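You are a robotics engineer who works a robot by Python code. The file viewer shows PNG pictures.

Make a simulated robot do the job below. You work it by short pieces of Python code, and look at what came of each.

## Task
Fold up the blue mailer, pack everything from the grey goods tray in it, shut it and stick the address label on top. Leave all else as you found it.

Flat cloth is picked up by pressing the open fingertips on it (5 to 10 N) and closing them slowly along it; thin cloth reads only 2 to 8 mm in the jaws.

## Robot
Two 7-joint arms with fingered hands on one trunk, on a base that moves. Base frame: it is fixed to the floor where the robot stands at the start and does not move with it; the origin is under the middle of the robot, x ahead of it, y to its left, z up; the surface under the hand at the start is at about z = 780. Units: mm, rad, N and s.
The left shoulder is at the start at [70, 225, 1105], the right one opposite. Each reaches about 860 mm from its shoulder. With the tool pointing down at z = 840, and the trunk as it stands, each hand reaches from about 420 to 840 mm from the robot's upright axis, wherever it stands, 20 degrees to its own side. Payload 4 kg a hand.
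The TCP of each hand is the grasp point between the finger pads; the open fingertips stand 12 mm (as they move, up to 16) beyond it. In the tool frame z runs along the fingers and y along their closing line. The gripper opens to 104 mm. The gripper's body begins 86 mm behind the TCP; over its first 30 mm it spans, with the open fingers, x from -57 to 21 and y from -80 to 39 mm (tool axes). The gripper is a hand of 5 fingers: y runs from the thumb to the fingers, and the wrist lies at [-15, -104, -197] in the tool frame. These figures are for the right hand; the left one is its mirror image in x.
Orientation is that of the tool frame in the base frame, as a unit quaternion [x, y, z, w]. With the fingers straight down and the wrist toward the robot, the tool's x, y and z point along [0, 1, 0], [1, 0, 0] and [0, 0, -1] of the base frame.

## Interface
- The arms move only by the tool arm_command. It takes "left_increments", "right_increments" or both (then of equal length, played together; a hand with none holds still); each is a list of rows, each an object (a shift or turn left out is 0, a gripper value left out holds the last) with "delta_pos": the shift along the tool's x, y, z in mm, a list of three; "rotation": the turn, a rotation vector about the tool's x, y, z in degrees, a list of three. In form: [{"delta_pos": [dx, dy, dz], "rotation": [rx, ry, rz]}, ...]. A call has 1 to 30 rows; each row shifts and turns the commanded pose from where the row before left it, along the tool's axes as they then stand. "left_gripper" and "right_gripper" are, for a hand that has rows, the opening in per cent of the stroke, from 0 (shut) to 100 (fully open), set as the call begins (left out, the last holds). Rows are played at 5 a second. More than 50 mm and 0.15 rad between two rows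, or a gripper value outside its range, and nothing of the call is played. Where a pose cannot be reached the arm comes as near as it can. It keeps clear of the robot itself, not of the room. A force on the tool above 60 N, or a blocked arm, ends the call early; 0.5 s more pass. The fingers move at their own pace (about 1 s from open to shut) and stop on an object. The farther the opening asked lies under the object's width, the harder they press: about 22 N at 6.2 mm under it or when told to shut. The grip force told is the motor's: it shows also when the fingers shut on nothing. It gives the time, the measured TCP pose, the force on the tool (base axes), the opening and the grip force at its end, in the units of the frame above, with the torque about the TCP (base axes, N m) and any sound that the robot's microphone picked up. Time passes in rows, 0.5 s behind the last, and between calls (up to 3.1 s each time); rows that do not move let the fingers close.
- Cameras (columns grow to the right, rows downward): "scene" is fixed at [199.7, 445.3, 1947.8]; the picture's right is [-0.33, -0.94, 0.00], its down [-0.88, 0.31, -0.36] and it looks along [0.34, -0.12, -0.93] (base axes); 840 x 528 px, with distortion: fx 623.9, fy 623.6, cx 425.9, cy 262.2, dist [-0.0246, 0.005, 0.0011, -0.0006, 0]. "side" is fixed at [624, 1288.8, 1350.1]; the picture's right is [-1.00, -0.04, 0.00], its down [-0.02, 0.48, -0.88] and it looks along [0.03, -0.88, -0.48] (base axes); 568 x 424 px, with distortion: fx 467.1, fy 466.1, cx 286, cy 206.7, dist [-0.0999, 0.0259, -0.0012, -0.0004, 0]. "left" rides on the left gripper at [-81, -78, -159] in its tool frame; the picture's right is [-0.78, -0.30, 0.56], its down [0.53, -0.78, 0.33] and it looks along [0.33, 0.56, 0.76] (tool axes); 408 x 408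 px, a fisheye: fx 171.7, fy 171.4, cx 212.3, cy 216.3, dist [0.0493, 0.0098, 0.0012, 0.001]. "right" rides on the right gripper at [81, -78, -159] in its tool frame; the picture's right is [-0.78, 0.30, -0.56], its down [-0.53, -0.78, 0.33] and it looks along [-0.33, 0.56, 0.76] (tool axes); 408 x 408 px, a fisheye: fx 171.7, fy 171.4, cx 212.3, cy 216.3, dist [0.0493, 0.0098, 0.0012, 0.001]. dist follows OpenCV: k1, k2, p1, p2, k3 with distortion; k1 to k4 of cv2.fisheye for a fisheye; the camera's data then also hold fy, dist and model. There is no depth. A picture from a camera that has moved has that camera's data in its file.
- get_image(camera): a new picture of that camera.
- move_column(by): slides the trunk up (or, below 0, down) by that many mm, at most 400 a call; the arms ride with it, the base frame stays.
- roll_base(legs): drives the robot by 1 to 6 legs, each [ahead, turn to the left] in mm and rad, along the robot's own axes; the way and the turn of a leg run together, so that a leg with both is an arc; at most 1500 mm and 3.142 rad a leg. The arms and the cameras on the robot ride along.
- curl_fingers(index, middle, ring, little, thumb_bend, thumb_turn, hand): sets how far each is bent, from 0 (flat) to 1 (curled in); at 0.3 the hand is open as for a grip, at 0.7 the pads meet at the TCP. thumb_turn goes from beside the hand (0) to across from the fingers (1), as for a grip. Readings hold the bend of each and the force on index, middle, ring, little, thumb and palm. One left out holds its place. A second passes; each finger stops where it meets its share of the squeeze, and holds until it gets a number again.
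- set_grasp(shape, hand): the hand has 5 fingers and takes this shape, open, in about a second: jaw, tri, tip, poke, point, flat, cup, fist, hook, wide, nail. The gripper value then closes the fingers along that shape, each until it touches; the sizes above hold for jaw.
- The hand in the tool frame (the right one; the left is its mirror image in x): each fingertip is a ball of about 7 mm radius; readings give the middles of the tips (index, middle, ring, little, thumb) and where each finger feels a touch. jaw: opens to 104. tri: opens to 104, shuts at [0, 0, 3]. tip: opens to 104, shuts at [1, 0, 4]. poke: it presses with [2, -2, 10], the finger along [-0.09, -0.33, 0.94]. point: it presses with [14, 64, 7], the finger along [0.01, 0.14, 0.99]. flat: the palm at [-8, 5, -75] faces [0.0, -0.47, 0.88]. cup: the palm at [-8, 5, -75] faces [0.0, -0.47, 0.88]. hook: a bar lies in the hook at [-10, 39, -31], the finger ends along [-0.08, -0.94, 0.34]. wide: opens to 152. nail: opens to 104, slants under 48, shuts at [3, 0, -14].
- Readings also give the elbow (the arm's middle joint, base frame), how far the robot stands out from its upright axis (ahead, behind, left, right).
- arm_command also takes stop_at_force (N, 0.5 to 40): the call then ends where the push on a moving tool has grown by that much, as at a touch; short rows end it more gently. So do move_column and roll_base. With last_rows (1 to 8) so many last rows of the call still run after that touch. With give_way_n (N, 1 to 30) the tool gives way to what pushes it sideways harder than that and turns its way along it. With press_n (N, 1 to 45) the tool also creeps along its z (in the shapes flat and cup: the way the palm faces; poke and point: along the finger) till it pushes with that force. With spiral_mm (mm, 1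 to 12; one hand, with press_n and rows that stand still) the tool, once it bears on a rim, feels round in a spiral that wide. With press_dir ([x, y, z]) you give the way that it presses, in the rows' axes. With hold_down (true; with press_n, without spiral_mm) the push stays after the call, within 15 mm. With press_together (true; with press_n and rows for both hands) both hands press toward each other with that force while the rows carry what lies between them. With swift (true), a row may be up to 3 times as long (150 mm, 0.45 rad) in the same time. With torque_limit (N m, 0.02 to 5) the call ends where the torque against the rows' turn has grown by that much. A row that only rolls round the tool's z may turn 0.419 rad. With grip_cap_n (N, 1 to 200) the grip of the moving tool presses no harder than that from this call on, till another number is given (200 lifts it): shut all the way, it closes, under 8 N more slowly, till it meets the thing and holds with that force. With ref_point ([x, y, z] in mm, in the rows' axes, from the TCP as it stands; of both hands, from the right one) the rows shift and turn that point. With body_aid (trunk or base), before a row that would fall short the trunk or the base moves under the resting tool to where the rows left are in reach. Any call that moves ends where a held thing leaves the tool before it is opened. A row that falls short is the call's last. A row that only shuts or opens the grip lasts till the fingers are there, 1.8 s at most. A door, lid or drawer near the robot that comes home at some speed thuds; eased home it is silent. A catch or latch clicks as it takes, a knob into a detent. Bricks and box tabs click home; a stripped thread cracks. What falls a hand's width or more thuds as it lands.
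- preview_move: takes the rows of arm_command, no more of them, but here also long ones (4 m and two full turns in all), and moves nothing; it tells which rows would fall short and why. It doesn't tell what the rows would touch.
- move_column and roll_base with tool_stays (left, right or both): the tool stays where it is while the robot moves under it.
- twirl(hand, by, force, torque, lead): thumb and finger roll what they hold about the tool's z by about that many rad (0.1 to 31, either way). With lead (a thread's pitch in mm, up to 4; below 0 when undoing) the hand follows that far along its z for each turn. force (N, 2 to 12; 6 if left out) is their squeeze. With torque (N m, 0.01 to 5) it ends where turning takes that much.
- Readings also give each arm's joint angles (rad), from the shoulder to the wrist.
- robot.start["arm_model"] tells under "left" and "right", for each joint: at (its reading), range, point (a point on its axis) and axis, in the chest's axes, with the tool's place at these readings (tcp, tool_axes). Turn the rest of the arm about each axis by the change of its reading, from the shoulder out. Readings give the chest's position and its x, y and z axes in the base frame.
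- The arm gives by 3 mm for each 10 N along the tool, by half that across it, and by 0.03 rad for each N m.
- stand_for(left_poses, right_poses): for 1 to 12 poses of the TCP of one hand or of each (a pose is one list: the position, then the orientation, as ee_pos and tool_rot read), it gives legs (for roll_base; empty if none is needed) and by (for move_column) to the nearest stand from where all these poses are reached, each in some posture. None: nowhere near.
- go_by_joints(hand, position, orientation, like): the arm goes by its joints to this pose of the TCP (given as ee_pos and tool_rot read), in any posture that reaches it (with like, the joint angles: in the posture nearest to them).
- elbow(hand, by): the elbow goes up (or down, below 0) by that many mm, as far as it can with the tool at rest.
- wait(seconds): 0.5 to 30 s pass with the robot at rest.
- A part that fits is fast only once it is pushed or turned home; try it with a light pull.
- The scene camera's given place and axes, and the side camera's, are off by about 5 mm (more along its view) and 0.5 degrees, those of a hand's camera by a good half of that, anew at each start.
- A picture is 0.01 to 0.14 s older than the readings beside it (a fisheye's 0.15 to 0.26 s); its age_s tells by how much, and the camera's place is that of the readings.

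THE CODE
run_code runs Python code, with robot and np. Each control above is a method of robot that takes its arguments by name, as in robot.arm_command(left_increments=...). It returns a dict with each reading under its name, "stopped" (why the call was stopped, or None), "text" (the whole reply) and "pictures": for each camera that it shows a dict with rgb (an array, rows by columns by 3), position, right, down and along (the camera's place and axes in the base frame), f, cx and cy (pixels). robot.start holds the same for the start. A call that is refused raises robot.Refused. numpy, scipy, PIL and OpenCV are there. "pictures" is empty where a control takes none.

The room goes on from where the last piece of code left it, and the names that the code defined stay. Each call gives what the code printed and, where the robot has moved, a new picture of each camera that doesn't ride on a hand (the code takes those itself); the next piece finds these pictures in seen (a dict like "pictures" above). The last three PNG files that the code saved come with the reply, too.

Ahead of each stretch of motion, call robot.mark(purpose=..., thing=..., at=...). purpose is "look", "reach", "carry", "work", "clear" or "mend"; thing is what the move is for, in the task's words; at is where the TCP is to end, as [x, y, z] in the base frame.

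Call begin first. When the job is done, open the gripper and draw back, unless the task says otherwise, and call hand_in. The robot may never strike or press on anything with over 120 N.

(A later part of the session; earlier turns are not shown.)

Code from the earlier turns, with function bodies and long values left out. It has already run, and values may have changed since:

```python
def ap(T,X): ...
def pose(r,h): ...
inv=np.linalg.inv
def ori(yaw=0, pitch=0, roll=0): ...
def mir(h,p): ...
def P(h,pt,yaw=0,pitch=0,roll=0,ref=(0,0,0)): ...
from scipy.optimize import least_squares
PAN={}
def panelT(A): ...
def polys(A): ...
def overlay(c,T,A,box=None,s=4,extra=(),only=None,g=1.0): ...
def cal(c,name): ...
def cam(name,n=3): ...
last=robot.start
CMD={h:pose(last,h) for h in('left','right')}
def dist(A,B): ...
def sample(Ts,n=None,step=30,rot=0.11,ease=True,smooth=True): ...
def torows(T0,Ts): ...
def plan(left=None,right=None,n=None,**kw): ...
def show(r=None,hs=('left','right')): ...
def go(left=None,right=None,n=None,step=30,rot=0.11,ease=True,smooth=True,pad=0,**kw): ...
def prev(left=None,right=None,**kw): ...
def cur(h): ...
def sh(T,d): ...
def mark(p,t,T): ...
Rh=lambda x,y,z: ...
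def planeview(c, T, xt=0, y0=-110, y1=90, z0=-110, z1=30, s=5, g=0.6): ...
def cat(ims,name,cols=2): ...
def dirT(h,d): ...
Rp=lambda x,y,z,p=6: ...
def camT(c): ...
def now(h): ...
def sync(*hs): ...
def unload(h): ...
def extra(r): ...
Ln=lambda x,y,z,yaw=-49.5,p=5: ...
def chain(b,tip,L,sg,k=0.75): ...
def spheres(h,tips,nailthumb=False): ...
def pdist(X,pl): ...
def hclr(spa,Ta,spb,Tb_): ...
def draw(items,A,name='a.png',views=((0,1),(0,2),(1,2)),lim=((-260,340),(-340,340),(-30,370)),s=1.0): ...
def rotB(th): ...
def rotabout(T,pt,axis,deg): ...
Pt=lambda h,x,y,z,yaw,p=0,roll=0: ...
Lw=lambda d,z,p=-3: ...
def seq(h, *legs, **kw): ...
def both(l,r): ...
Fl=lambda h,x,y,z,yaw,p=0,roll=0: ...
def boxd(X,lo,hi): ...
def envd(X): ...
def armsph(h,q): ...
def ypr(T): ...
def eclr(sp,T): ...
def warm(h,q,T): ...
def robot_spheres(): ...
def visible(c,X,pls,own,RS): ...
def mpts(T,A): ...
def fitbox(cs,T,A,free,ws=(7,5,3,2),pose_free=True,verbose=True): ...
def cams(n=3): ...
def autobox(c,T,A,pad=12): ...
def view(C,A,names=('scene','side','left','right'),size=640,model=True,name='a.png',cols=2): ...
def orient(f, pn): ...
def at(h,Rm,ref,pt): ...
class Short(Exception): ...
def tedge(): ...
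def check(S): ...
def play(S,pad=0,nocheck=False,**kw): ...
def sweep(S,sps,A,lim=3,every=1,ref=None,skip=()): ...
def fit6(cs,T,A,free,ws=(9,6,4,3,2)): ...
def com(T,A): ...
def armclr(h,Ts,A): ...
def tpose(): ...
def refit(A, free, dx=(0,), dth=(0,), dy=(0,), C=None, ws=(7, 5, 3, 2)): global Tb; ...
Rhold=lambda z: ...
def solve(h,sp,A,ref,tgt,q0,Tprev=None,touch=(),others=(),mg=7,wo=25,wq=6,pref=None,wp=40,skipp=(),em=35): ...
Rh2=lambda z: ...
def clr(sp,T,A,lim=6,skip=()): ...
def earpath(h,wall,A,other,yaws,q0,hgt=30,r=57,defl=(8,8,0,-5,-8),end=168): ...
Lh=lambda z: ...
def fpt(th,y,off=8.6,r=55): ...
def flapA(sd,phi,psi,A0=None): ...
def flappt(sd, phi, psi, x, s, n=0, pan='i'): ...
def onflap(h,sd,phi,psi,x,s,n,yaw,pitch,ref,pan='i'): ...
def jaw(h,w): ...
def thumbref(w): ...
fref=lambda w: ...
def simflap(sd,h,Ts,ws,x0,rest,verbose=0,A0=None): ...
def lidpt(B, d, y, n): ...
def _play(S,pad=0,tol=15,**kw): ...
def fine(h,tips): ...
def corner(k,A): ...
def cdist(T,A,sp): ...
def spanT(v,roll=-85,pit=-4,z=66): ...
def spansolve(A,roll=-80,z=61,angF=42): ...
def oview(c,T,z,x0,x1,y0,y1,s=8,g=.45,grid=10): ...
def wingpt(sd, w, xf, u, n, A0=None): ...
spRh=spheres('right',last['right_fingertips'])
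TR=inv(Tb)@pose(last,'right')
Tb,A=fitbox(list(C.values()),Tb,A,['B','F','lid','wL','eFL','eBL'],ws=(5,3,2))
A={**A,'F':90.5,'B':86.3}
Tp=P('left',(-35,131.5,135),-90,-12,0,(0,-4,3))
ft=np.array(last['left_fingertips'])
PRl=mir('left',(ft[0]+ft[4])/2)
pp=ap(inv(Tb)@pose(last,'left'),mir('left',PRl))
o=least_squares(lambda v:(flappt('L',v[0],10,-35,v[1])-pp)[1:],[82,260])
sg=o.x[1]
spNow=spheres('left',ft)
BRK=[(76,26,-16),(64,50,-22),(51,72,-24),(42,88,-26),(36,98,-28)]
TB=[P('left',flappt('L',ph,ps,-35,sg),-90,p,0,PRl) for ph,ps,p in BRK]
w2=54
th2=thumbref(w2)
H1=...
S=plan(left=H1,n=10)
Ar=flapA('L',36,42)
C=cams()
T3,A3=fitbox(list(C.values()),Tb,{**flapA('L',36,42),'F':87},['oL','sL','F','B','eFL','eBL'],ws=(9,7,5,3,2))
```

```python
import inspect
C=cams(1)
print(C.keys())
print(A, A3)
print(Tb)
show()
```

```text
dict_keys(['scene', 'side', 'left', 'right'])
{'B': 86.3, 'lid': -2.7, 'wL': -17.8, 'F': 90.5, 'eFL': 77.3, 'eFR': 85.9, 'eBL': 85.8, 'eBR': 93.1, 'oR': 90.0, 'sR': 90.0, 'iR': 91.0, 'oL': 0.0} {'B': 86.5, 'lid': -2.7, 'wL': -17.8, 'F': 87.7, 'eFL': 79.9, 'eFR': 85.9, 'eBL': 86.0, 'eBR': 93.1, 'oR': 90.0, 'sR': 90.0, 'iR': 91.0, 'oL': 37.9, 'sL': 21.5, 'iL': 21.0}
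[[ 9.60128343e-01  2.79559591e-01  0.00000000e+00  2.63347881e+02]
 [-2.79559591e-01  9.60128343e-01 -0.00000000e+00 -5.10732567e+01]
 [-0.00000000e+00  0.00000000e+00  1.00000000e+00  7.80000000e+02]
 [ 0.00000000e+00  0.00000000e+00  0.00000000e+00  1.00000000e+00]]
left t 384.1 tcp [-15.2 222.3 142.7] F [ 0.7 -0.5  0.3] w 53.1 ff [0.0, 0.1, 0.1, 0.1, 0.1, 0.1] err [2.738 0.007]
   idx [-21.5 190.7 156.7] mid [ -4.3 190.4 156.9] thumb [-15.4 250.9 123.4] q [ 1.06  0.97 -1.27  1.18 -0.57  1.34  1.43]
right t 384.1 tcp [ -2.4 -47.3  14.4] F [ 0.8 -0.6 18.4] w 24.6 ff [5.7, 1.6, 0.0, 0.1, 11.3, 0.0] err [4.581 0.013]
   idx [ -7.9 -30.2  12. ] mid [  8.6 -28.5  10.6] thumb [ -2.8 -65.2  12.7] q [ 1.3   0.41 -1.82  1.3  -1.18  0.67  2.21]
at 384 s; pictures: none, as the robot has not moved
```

```python
A=dict(A3)
view(C,A,size=700)
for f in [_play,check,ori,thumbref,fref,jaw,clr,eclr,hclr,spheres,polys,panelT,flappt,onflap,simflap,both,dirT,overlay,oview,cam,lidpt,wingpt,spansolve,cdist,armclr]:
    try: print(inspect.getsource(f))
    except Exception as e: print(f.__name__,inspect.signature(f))
print(PAN)
```

```text
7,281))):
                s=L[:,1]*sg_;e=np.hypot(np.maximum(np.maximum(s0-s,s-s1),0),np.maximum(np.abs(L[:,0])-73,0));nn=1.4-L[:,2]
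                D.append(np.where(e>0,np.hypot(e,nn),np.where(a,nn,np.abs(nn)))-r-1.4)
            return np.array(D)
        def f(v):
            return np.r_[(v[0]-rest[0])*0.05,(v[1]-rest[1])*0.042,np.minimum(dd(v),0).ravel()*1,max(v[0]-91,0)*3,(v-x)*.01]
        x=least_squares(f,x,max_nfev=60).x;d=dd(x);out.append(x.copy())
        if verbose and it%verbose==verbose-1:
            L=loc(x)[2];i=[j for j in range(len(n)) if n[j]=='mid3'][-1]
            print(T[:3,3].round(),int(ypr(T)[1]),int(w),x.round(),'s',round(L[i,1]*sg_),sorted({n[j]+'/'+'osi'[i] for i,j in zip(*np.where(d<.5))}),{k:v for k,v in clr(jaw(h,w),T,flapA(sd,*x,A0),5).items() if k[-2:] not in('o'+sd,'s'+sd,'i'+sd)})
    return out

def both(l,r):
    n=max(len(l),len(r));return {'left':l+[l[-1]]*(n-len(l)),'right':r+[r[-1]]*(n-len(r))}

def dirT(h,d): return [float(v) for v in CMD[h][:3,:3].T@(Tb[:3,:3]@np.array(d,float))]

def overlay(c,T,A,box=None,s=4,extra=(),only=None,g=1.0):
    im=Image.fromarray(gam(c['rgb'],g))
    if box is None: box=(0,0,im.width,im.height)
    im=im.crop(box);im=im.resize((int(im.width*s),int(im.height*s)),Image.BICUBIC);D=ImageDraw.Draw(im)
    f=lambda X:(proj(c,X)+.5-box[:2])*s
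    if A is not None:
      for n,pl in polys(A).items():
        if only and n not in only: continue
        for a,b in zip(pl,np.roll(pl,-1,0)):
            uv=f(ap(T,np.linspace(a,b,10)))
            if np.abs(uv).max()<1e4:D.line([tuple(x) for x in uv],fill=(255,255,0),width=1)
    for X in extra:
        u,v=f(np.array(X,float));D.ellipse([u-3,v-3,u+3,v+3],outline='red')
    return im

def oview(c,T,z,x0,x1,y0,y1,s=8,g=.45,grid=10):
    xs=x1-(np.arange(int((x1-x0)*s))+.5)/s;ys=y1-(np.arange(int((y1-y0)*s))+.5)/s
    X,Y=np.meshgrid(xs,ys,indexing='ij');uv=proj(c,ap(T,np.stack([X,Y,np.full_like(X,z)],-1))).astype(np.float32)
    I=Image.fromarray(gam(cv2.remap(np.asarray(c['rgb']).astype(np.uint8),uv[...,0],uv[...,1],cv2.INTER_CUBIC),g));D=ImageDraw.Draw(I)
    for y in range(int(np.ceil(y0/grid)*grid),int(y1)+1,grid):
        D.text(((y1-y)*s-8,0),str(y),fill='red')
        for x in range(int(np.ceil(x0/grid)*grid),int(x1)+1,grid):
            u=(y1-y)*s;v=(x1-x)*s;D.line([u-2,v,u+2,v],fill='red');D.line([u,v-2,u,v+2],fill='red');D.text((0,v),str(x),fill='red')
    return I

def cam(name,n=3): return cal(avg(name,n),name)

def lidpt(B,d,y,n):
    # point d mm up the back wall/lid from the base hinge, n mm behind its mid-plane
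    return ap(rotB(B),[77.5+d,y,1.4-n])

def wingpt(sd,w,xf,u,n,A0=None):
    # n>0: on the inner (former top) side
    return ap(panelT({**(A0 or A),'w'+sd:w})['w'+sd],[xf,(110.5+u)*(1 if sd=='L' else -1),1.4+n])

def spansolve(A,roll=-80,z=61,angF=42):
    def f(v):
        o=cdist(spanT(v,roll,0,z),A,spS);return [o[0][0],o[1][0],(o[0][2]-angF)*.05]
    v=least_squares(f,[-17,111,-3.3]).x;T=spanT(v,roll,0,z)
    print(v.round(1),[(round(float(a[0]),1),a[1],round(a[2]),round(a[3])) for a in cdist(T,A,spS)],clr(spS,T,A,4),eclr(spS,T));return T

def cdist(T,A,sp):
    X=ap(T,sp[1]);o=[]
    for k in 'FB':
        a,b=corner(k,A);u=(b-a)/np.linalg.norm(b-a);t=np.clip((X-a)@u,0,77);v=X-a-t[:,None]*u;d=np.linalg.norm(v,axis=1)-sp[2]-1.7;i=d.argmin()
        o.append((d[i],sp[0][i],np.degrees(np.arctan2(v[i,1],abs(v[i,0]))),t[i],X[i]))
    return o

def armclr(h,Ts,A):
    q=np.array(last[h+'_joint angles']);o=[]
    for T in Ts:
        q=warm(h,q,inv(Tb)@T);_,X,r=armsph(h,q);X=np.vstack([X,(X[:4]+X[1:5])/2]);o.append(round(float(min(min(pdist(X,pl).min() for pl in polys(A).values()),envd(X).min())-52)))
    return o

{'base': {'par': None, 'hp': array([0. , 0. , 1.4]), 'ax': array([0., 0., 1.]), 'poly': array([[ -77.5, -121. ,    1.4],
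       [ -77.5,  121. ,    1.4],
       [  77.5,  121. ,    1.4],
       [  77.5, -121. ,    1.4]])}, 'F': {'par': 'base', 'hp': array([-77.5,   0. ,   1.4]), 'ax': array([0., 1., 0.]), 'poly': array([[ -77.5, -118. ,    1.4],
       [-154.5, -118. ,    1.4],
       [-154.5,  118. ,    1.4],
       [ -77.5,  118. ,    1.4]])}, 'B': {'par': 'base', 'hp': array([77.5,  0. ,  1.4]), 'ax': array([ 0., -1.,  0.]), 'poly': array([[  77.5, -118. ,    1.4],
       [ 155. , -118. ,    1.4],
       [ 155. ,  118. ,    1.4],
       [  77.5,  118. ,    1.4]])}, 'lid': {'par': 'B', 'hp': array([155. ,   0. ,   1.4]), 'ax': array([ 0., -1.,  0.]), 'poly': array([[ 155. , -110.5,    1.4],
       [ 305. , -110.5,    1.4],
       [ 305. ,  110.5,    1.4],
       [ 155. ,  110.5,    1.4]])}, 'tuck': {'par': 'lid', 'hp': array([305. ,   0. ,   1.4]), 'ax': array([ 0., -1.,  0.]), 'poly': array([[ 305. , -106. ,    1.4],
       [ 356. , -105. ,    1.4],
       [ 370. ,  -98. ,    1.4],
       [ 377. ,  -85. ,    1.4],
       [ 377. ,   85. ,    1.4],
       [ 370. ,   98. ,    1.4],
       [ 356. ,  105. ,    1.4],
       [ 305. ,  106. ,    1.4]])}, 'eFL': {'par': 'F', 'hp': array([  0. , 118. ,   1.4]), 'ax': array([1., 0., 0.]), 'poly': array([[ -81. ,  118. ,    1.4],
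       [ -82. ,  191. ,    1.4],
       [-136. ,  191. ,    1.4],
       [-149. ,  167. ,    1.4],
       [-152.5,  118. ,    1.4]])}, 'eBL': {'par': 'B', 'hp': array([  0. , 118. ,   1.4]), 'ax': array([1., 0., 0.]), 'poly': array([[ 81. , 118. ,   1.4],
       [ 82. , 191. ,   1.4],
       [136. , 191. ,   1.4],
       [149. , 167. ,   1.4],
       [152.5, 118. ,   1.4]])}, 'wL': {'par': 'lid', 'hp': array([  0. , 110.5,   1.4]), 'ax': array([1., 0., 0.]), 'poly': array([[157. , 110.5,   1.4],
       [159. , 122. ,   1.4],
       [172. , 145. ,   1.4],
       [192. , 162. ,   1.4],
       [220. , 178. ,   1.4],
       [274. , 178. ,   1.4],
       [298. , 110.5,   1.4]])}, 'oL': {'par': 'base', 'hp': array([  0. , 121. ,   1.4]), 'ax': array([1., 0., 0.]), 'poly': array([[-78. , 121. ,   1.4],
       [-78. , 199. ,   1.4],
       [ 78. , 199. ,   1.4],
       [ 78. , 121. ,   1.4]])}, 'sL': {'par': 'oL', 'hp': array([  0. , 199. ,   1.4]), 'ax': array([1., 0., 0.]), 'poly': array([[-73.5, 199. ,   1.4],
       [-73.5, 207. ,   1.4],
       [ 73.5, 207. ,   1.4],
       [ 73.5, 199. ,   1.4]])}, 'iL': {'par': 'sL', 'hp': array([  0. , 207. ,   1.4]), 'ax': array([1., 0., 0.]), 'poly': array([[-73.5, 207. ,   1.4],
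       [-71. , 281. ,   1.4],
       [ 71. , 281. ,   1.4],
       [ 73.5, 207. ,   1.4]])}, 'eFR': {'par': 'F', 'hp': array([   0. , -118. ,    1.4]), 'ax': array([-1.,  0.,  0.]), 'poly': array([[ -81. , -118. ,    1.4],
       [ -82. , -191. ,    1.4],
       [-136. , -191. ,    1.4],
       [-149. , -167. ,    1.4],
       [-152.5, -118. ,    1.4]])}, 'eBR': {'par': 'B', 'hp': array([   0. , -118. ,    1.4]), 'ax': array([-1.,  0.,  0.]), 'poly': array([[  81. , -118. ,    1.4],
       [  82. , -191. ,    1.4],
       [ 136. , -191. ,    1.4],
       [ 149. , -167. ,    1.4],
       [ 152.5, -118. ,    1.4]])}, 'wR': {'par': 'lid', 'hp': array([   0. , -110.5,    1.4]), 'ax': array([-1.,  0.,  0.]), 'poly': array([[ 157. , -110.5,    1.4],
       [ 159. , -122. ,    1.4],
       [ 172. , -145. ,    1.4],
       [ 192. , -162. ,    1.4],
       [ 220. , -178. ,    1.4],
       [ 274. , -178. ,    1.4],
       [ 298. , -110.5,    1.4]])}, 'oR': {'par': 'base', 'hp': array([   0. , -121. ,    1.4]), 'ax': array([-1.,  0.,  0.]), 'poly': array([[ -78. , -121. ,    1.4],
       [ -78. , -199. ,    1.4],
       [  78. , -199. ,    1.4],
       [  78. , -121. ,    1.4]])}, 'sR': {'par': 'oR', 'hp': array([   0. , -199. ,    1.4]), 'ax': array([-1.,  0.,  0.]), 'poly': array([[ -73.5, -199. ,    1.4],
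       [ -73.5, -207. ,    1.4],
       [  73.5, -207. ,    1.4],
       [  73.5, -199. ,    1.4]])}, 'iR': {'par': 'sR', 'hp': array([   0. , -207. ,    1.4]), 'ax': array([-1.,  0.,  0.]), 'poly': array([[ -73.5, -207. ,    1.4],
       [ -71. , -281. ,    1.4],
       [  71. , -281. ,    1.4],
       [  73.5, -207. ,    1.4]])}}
at 384 s; pictures: a.png
```

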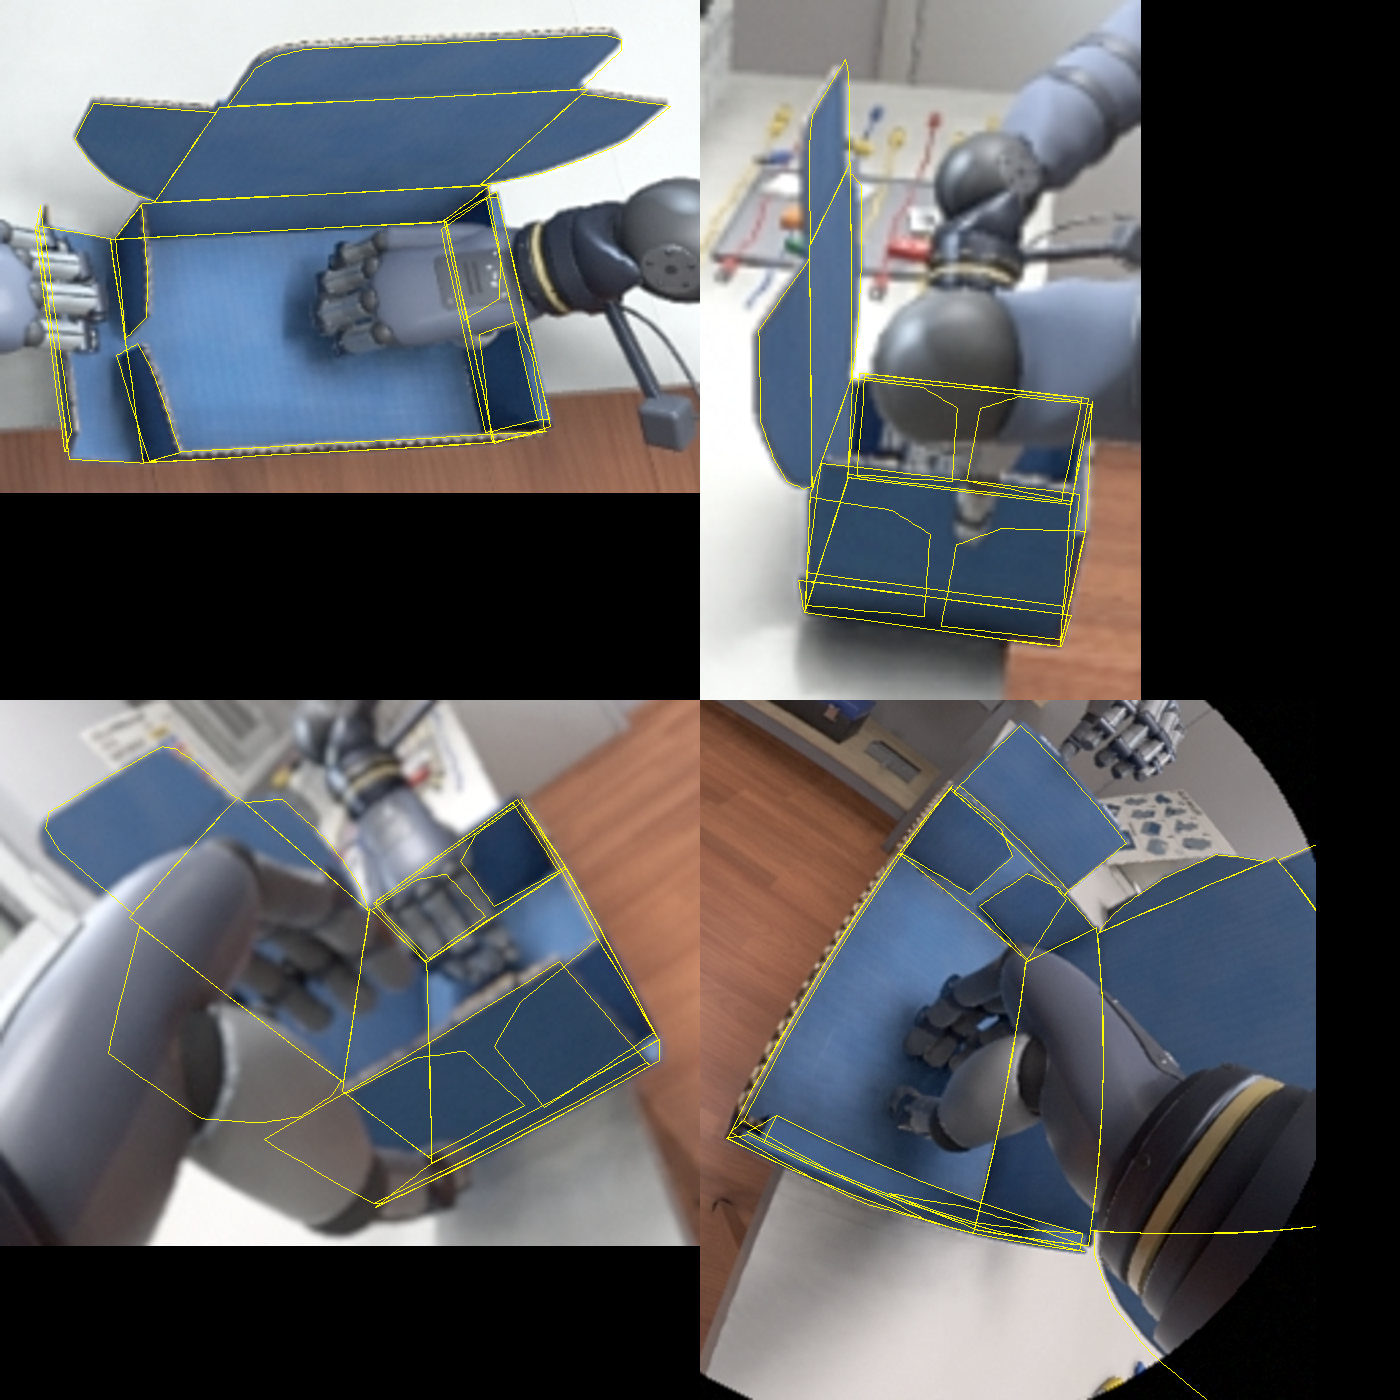

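```python
XC=-13
h='left'
W1=[P(h,(XC,210,147),-90,38,0,fref(w2)),P(h,(XC,214,120),-90,46,0,fref(w2)),P(h,(XC,150,120),-90,50,0,fref(w2)),P(h,(XC,131,58),-90,46,0,th2),P(h,(XC,130,57),-90,28,0,th2)]
W2=[P(h,(XC,130.5,54),-90,10,0,th2),P(h,(XC,131,49),-90,-7,0,th2)]
s=seq(h,(W1[:2],7),(W1[2:],16),(W2,10))
print(w2,check({h:s}))
o=simflap('L',h,[inv(Tb)@T for T in s],[w2]*len(s),(38,42),(38,42),verbose=2)
print(armclr(h,s[::3],A))
print([hclr(jaw('left',w2),T,jaw('right',25),CMD['right'])[0] for T in s[::3]])
```

```text
54 (True, 'every row is in reach')
[-16. 231. 140.] 33 54 [38. 42.] s 306 [] {}
[-15. 240. 125.] 40 54 [38. 42.] s 297 [] {}
[-15. 240. 104.] 45 54 [38. 42.] s 279 [] {}
[-16. 234.  99.] 46 54 [38. 42.] s 274 ['mid3/i'] {}
[-16. 217.  98.] 47 54 [43. 46.] s 266 ['idx3/i', 'mid3/i'] {}
[-16. 190.  98.] 49 54 [38. 43.] s 266 [] {}
[-14. 148.  94.] 49 54 [34. 99.] s 296 ['th3/i'] {}
[-12. 109.  86.] 46 54 [38. 82.] s 301 ['th1/i', 'th2/i'] {'th3/eFL': -6.7}
[-12. 103.  82.] 39 54 [41. 84.] s 300 ['th1/i', 'th2/i'] {'th3/eFL': -7.5}
[-12. 101.  79.] 33 54 [42. 86.] s 299 ['th1/i', 'th2/i'] {'th3/eFL': -7.4}
[-12. 100.  77.] 29 54 [42. 86.] s 298 ['th1/i', 'th2/i'] {'th3/eFL': -8.1}
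[-12.  99.  75.] 26 54 [42. 87.] s 297 ['th1/i', 'th2/i'] {'th3/eFL': -8.3}
[-12.  98.  71.] 20 54 [43. 88.] s 294 ['th1/i', 'th2/i'] {'th3/eFL': -8.2}
[-12.  96.  64.] 10 54 [47. 89.] s 287 ['th1/i', 'th2/i'] {'th2/eFL': 2.8, 'th3/eFL': -7.8}
[-12.  95.  55.] 1 54 [53. 90.] s 279 ['th1/i', 'th2/i'] {'th2/eFL': -0.4, 'th3/eFL': -7.2}
[-12.  95.  50.] -5 54 [58. 91.] s 274 ['th1/i', 'th2/i'] {'th2/eFL': -3.0, 'th3/eFL': -7.2}
[213, 177, 133, 128, 117, 92, 90, 91, 92, 94, 98]
[201, 215, 215, 192, 148, 83, 70, 64, 59, 47, 36]
at 384 s; pictures: scene, side
```

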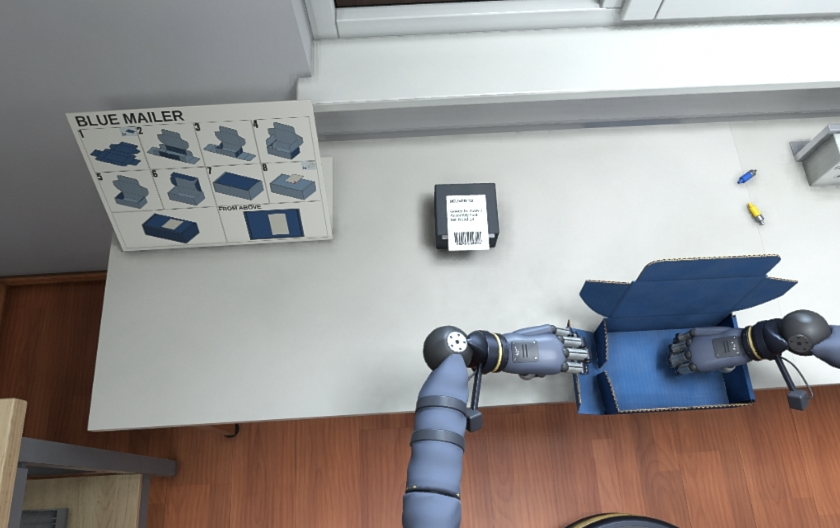

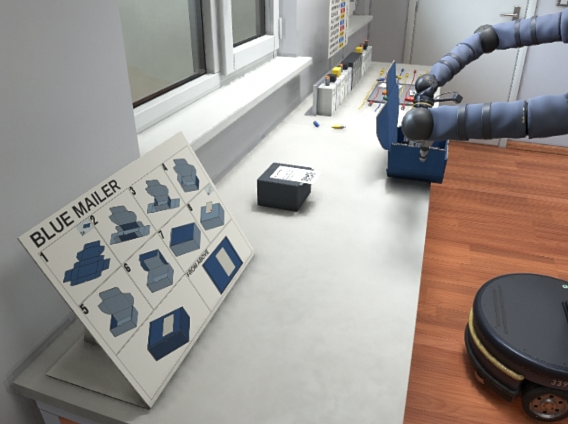

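```python
def dense(h,s,k=5):
    out=[];T=CMD[h]
    for U in s:
        out+=sample([T,U],k,ease=False);T=U
    return [inv(Tb)@T for T in out]
d=dense(h,s,6)
o=simflap('L',h,d,[w2]*len(d),(38,42),(38,42),verbose=6)
```

```text
[-17. 225. 143.] 31 54 [38. 42.] s 307 [] {}
[-16. 231. 140.] 33 54 [38. 42.] s 306 [] {}
[-16. 238. 134.] 36 54 [38. 42.] s 303 [] {}
[-15. 240. 125.] 40 54 [38. 42.] s 297 [] {}
[-15. 240. 113.] 43 54 [38. 42.] s 287 [] {}
[-15. 240. 104.] 45 54 [38. 42.] s 279 [] {}
[-16. 240.  99.] 46 54 [38. 42.] s 274 [] {}
[-16. 234.  99.] 46 54 [38. 42.] s 274 ['mid3/i'] {}
[-16. 227.  99.] 47 54 [40. 44.] s 270 ['mid3/i'] {}
[-16. 217.  98.] 47 54 [43. 46.] s 266 ['idx3/i', 'mid3/i'] {}
[-16. 205.  98.] 48 54 [47. 49.] s 260 ['idx3/i', 'mid3/i'] {}
[-16. 190.  98.] 49 54 [53. 53.] s 255 ['idx3/i', 'mid3/i'] {}
[-15. 172.  97.] 50 54 [60. 58.] s 251 ['idx3/i', 'mid3/i'] {}
[-14. 148.  94.] 49 54 [69. 67.] s 248 ['idx3/i', 'mid3/i'] {}
[-13. 124.  90.] 47 54 [75. 80.] s 255 ['idx3/i', 'mid3/i', 'th3/o'] {}
[-12. 109.  86.] 46 54 [88. 73.] s 249 ['idx3/i', 'mid3/i', 'th3/o'] {'th3/eFL': -6.7}
[-12. 106.  84.] 42 54 [90. 77.] s 249 ['idx3/i', 'mid3/i', 'th3/o'] {'th3/eFL': -8.3}
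[-12. 103.  82.] 39 54 [90. 82.] s 250 ['idx3/i', 'mid3/i', 'th3/o'] {'th3/eFL': -7.5}
[-12. 102.  80.] 35 54 [91. 86.] s 251 ['idx3/i', 'mid3/i', 'th3/o'] {'th3/eFL': -7.3}
[-12. 101.  79.] 33 54 [90. 90.] s 252 ['idx3/i', 'mid3/i', 'th3/o'] {'th3/eFL': -7.4}
[-12. 100.  78.] 31 54 [90. 92.] s 253 ['idx3/i', 'mid3/i', 'th3/o'] {'th3/eFL': -7.7}
[-12. 100.  77.] 29 54 [90. 94.] s 253 ['idx3/i', 'mid3/i', 'th3/o'] {'th3/eFL': -8.1}
[-12. 100.  77.] 28 54 [89. 96.] s 254 ['idx3/i', 'mid3/i', 'th3/o'] {'th3/eFL': -8.3}
[-12.  99.  75.] 26 54 [89. 98.] s 255 ['idx3/i', 'mid3/i', 'th3/o'] {'th3/eFL': -8.3}
[-12.  99.  74.] 24 54 [ 89. 101.] s 256 ['idx3/i', 'mid3/i', 'th3/o'] {'th3/eFL': -8.2}
[-12.  98.  71.] 20 54 [ 89. 106.] s 258 ['idx3/i', 'mid3/i', 'th3/o'] {'th3/eFL': -8.2}
[-12.  97.  68.] 16 54 [ 89. 112.] s 260 ['idx3/i', 'mid3/i', 'th3/o'] {'th2/eFL': 4.1, 'th3/eFL': -8.1}
[-12.  96.  64.] 10 54 [ 89. 118.] s 263 ['idx3/i', 'mid3/i', 'th3/o'] {'th2/eFL': 2.8, 'th3/eFL': -7.8}
[-12.  96.  59.] 5 54 [ 88. 124.] s 267 ['idx3/i', 'mid3/i', 'th3/o'] {'th2/eFL': 1.3, 'th3/eFL': -7.4}
[-12.  95.  55.] 1 54 [ 88. 130.] s 270 ['idx3/i', 'mid3/i', 'th3/o'] {'th2/eFL': -0.4, 'th3/eFL': -7.2}
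[-12.  95.  52.] -3 54 [ 88. 133.] s 272 ['idx3/i', 'mid3/i', 'th2/o', 'th2/s', 'th3/o'] {'th2/eFL': -1.9, 'th3/eFL': -7.2}
[-12.  95.  50.] -5 54 [ 89. 135.] s 273 ['idx3/i', 'mid3/i', 'th2/o', 'th2/s'] {'th2/eFL': -3.0, 'th3/eFL': -7.2}
[-12.  95.  48.] -7 54 [ 90. 137.] s 273 ['idx3/i', 'mid3/i', 'th2/o', 'th2/s'] {'th2/eFL': -3.8, 'th3/eFL': -7.2}
at 384 s; pictures: none, as the robot has not moved
```

```python
mark('work','blue mailer: left side wall up, inner wall over',W1[-1])
s=seq(h,(W1[:2],6),(W1[2:],18))
r=play({h:s},pad=2);show()
C=cams(2)
T_,A_=fitbox(list(C.values()),Tb,flapA('L',90,92,{**A,'eFL':90,'eBL':90}),['B','F','lid','wL','oL','iL'])
view(C,A_,size=700)
```

```text
| left_mean force: [0.32, 1.68, 1.09]
  | left_touch: [-, [10.1, 31.0, 11.6], -, -, [0.0, -29.1, 6.1]]
  | right_mean force: [0.91, -1.53, 18.57]
  | right_still pressing with: 18
  | right_touch: [[9.7, 18.2, 11.1], [-6.9, 16.5, 11.3], -, -, [3.8, -19.8, 10.8]]
left t 389.6 tcp [-11.4  99.8  78.1] F [-1.   1.5  1.1] w 50.6 ff [0.0, 1.5, 0.0, 0.1, 1.0, 0.0] err [1.831 0.008]
   idx [-16.7  70.2  89.9] mid [-0.5 69.  90.7] thumb [-11.7 129.1  59.8] q [ 1.03  0.79 -1.39  1.28 -0.63  1.02  1.46]
right t 389.6 tcp [ -2.5 -47.2  14.4] F [ 1.3 -1.8 19.1] w 24.6 ff [5.5, 1.4, 0.1, 0.1, 11.6, 0.0] err [4.549 0.013]
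   idx [ -8.  -30.1  12. ] mid [  8.5 -28.4  10.6] thumb [ -2.9 -65.1  12.7] q [ 1.3   0.41 -1.82  1.3  -1.18  0.67  2.21]
fit [265.6 -51.3 -15.8] {'B': 89.0, 'lid': -5.9, 'wL': -19.5, 'F': 87.5, 'eFL': 90.0, 'eFR': 85.9, 'eBL': 90.0, 'eBR': 93.1, 'oR': 90.0, 'sR': 90.0, 'iR': 91.0, 'oL': 91.4, 'sL': 46.0, 'iL': 43.3} [274, 220, 222, 203] 0.41
at 390 s; pictures: scene, side, a.png
```

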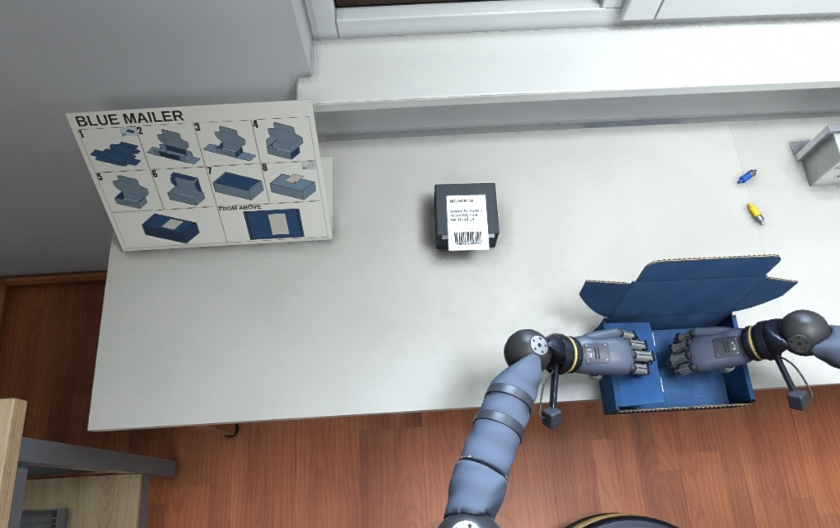

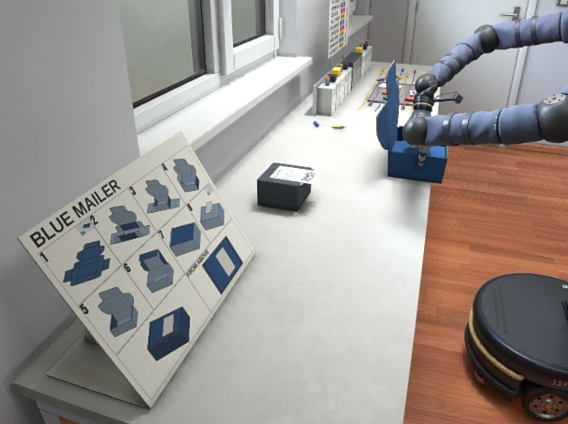

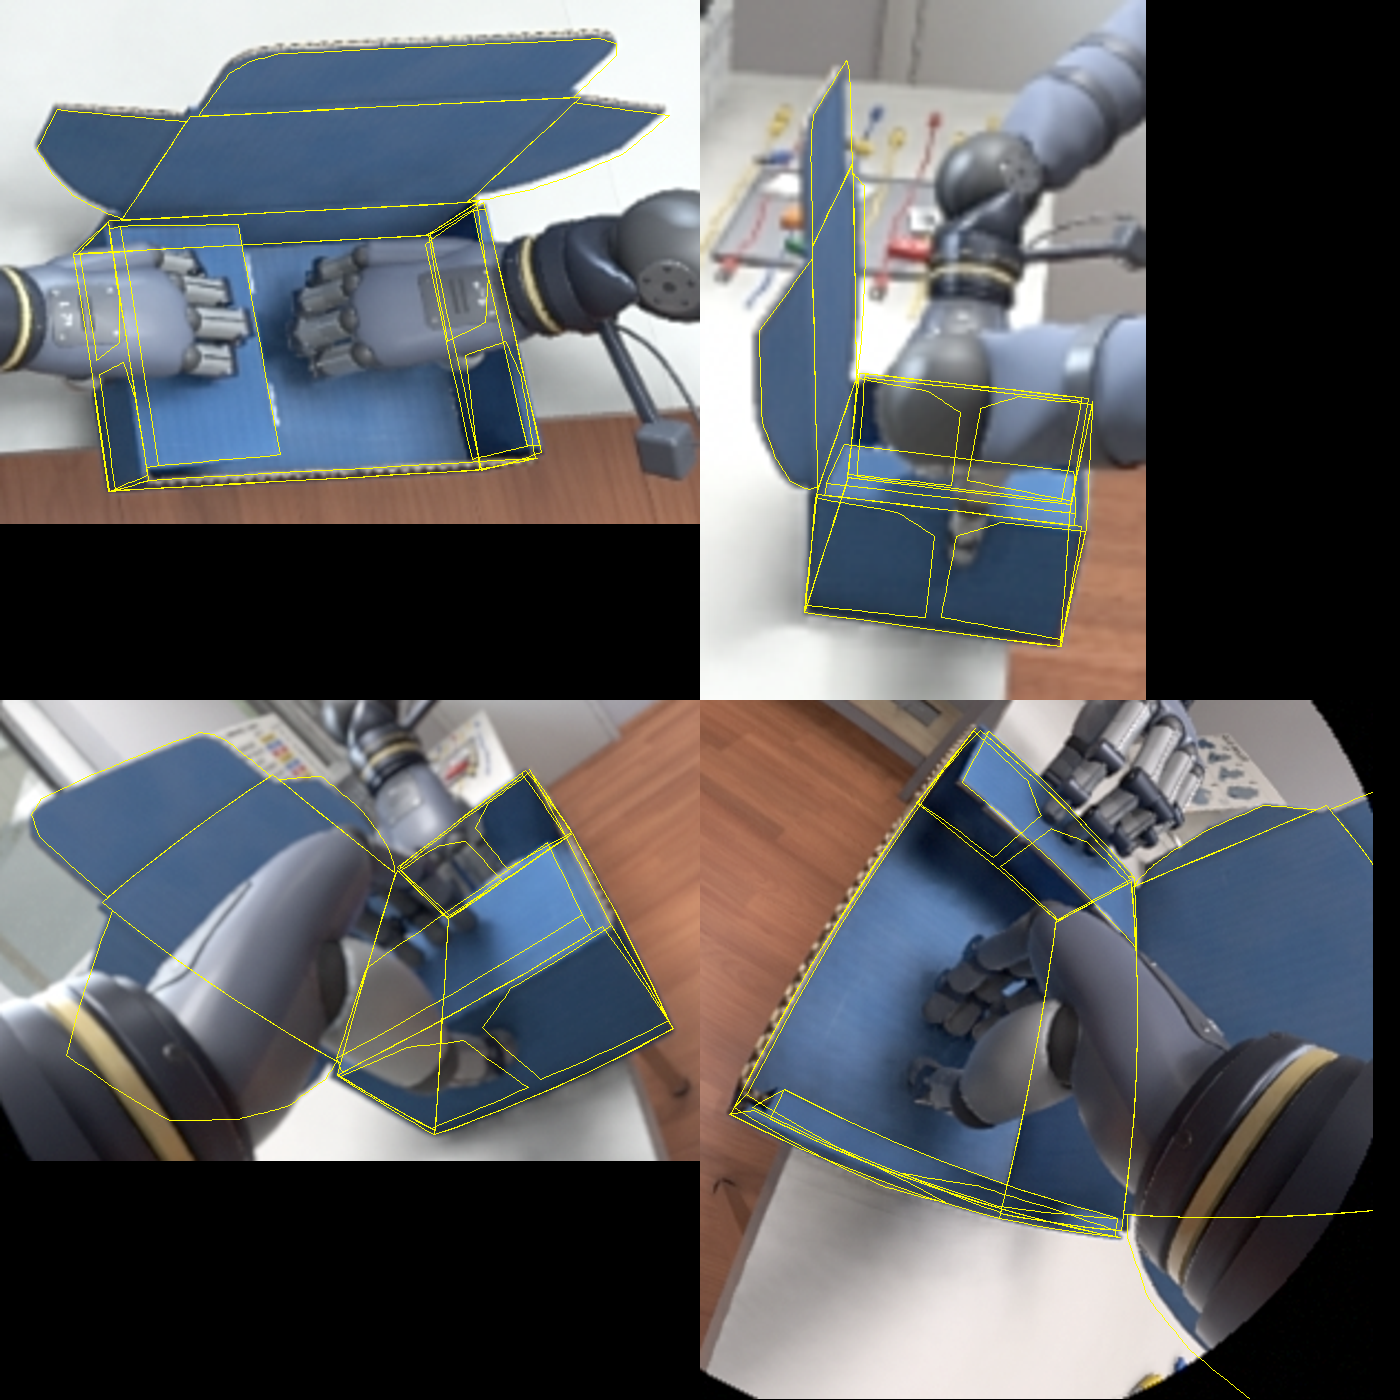

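```python
mark('work','blue mailer: roll left inner wall down',W2[-1])
r=go(left=W2,n=12,pad=2,stop_at_force=12);show()
C=cams(2)
T_,A_=fitbox(list(C.values()),Tb,flapA('L',90,132,{**A,'eFL':90,'eBL':90}),['B','F','lid','wL','oL','iL'])
view(C,A_,size=700)
```

```text
| left_mean force: [0.64, -0.75, 2.1]
  | left_touch: [[-6.5, 28.3, 8.7], [12.0, 32.1, 10.8], -, -, [0.2, -28.2, 1.6]]
  | right_mean force: [1.0, -1.38, 18.19]
  | right_still pressing with: 18
  | right_touch: [[10.2, 18.1, 12.9], [-6.6, 16.7, 11.8], -, -, [3.6, -20.4, 12.0]]
left t 392.6 tcp [-12.5  94.   49.2] F [1.2 0.3 2.5] w 51.5 ff [0.4, 1.4, 0.1, 0.1, 0.6, 0.0] err [1.802 0.015]
   idx [-18.3  62.2  41.7] mid [-2.  62.1 42.8] thumb [-12.6 128.6  50.8] q [ 1.4   0.66 -1.83  1.44 -1.18  0.86  2.11]
right t 392.6 tcp [ -2.6 -47.2  14.4] F [ 1.7 -0.1 18.3] w 24.6 ff [5.6, 1.6, 0.1, 0.0, 11.4, 0.0] err [4.465 0.013]
   idx [ -8.1 -30.2  12. ] mid [  8.4 -28.5  10.6] thumb [ -3.  -65.1  12.7] q [ 1.3   0.41 -1.82  1.31 -1.18  0.67  2.21]
fit [265.9 -51.9 -16.2] {'B': 89.9, 'lid': -6.3, 'wL': -18.0, 'F': 87.7, 'eFL': 90.0, 'eFR': 85.9, 'eBL': 90.0, 'eBR': 93.1, 'oR': 90.0, 'sR': 90.0, 'iR': 91.0, 'oL': 88.2, 'sL': 66.0, 'iL': 67.6} [197, 329, 163, 160] 0.45
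at 393 s; pictures: scene, side, a.png
```

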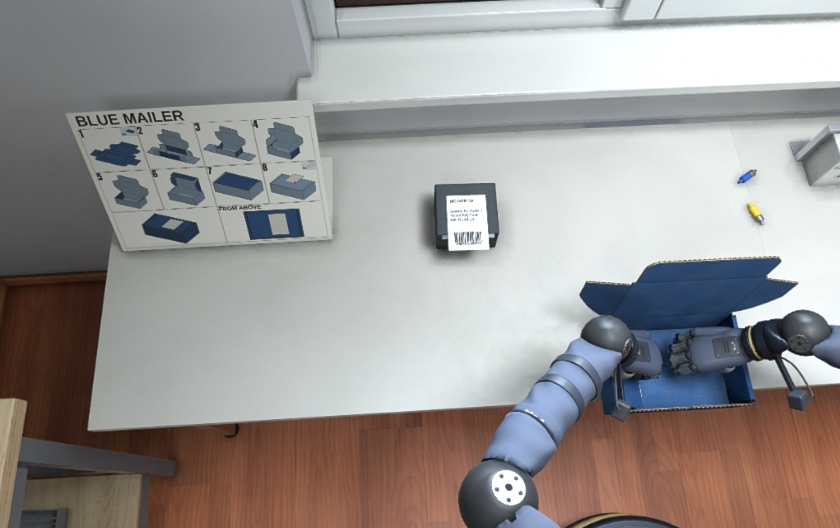

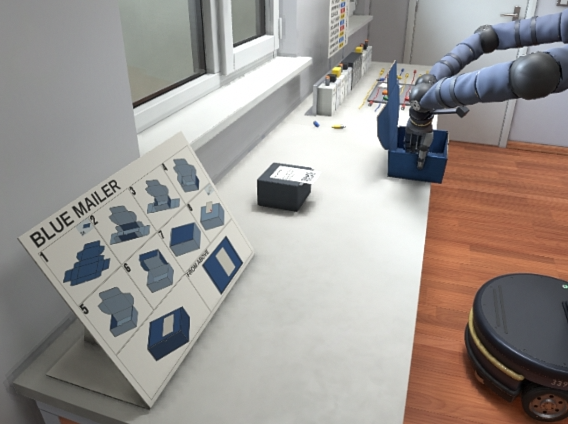

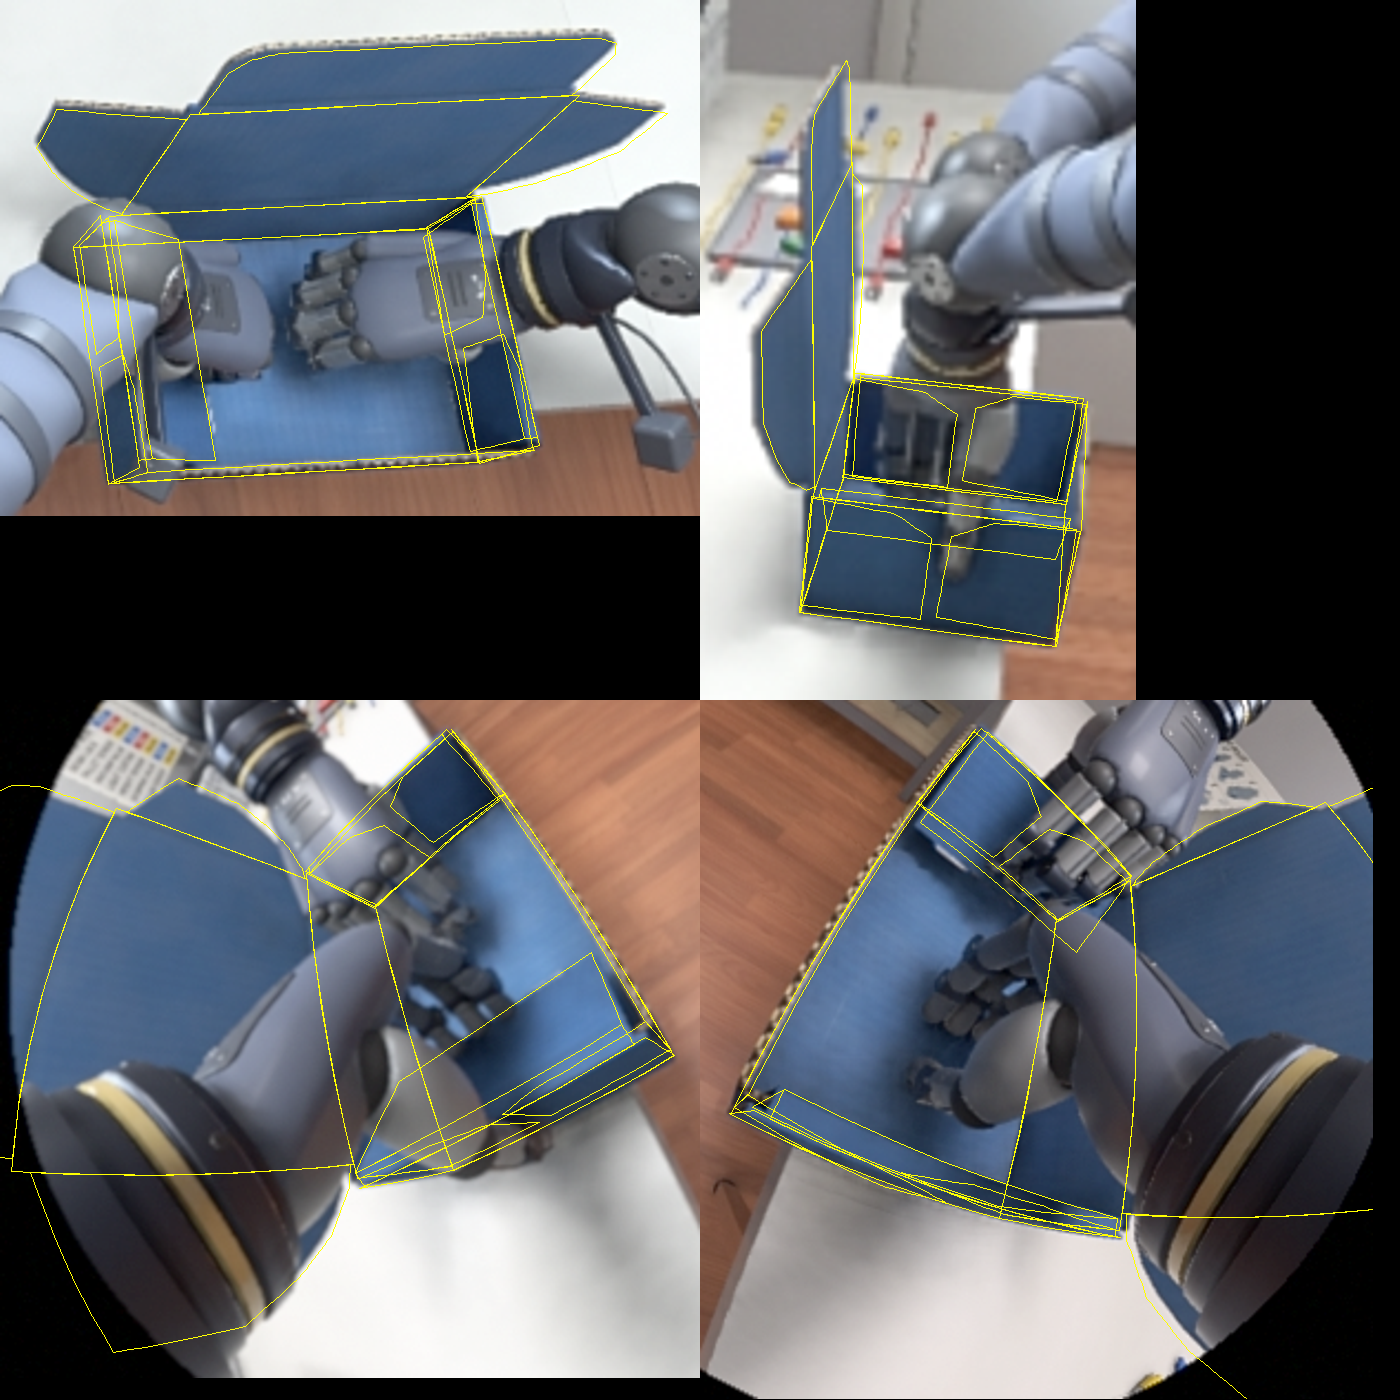

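```python
T1=P(h,(XC,129.5,41),-90,-8,0,thumbref(32))
mark('work','blue mailer: press left inner wall against the ears',P(h,(XC,118,33),-90,-3))
r=go(left=[T1],n=4,left_gripper=32/1.04,grip_cap_n=8,tol=25);show(hs=['left'])
if max(r['left_finger forces'])<5:
    r=go(left=[P(h,(XC,118,33),-90,-3)],n=7,pad=3,left_gripper=0,grip_cap_n=8,tol=25);show()
C=cams(2)
T_,A_=fitbox(list(C.values()),Tb,flapA('L',90,172,{**A,'eFL':90,'eBL':90}),['B','F','lid','wL','oL','iL'])
view(C,A_,size=700)
```

```text
| left_touch: [[-6.0, 21.1, 6.7], [11.4, 19.4, 6.6], -, -, [0.1, -18.2, 1.2]]
  | right_still pressing with: 18
  | right_touch: [[10.0, 18.2, 11.6], [-7.6, 16.7, 11.7], -, -, [3.8, -20.1, 10.5]]
left t 393.9 tcp [-11.6 104.6  42.1] F [ 0.3 -1.8  1.1] w 37.5 ff [1.7, 0.4, 0.2, 0.1, 1.2, 0.0] err [1.609 0.013]
   idx [-17.6  79.8  34.6] mid [-0.8 79.8 36.6] thumb [-11.1 128.9  42.8] q [ 1.39  0.67 -1.84  1.44 -1.19  0.85  2.1 ]
  | left_mean force: [-1.51, -5.22, 5.01]
  | left_touch: [[-5.2, 13.5, 4.4], [10.1, 13.5, 5.4], [28.2, 12.2, 2.4], -, [-0.2, -8.8, 2.2]]
  | right_mean force: [1.68, -0.8, 17.79]
  | right_still pressing with: 18
  | right_touch: [[9.8, 17.7, 12.6], [-7.5, 17.0, 12.2], -, -, [3.9, -20.2, 11.1]]
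left t 396.2 tcp [-12.8 113.9  37.7] F [ 0.1 -6.2  4.7] w 23.6 ff [5.4, 2.8, 1.2, 0.0, 2.9, 0.0] err [6.217 0.016]
   idx [-18.8  95.7  33.1] mid [-1.3 95.7 34.6] thumb [-12.5 130.5  36.5] q [ 1.32  0.71 -1.78  1.41 -1.1   0.85  1.96]
right t 396.2 tcp [ -3.4 -48.4  14.8] F [ 1.9 -0.1 17.6] w 24.5 ff [5.5, 1.6, 0.1, 0.0, 11.1, 0.0] err [3.279 0.015]
   idx [ -8.9 -31.5  11.2] mid [  7.7 -29.6  11. ] thumb [ -3.9 -65.8  12.5] q [ 1.3   0.41 -1.82  1.31 -1.18  0.67  2.21]
fit [264.8 -51.  -16.1] {'B': 88.7, 'lid': -5.0, 'wL': -18.2, 'F': 88.3, 'eFL': 90.0, 'eFR': 85.9, 'eBL': 90.0, 'eBR': 93.1, 'oR': 90.0, 'sR': 90.0, 'iR': 91.0, 'oL': 87.8, 'sL': 86.0, 'iL': 78.1} [225, 317, 142, 191] 0.42
at 396 s; pictures: scene, side, a.png
```

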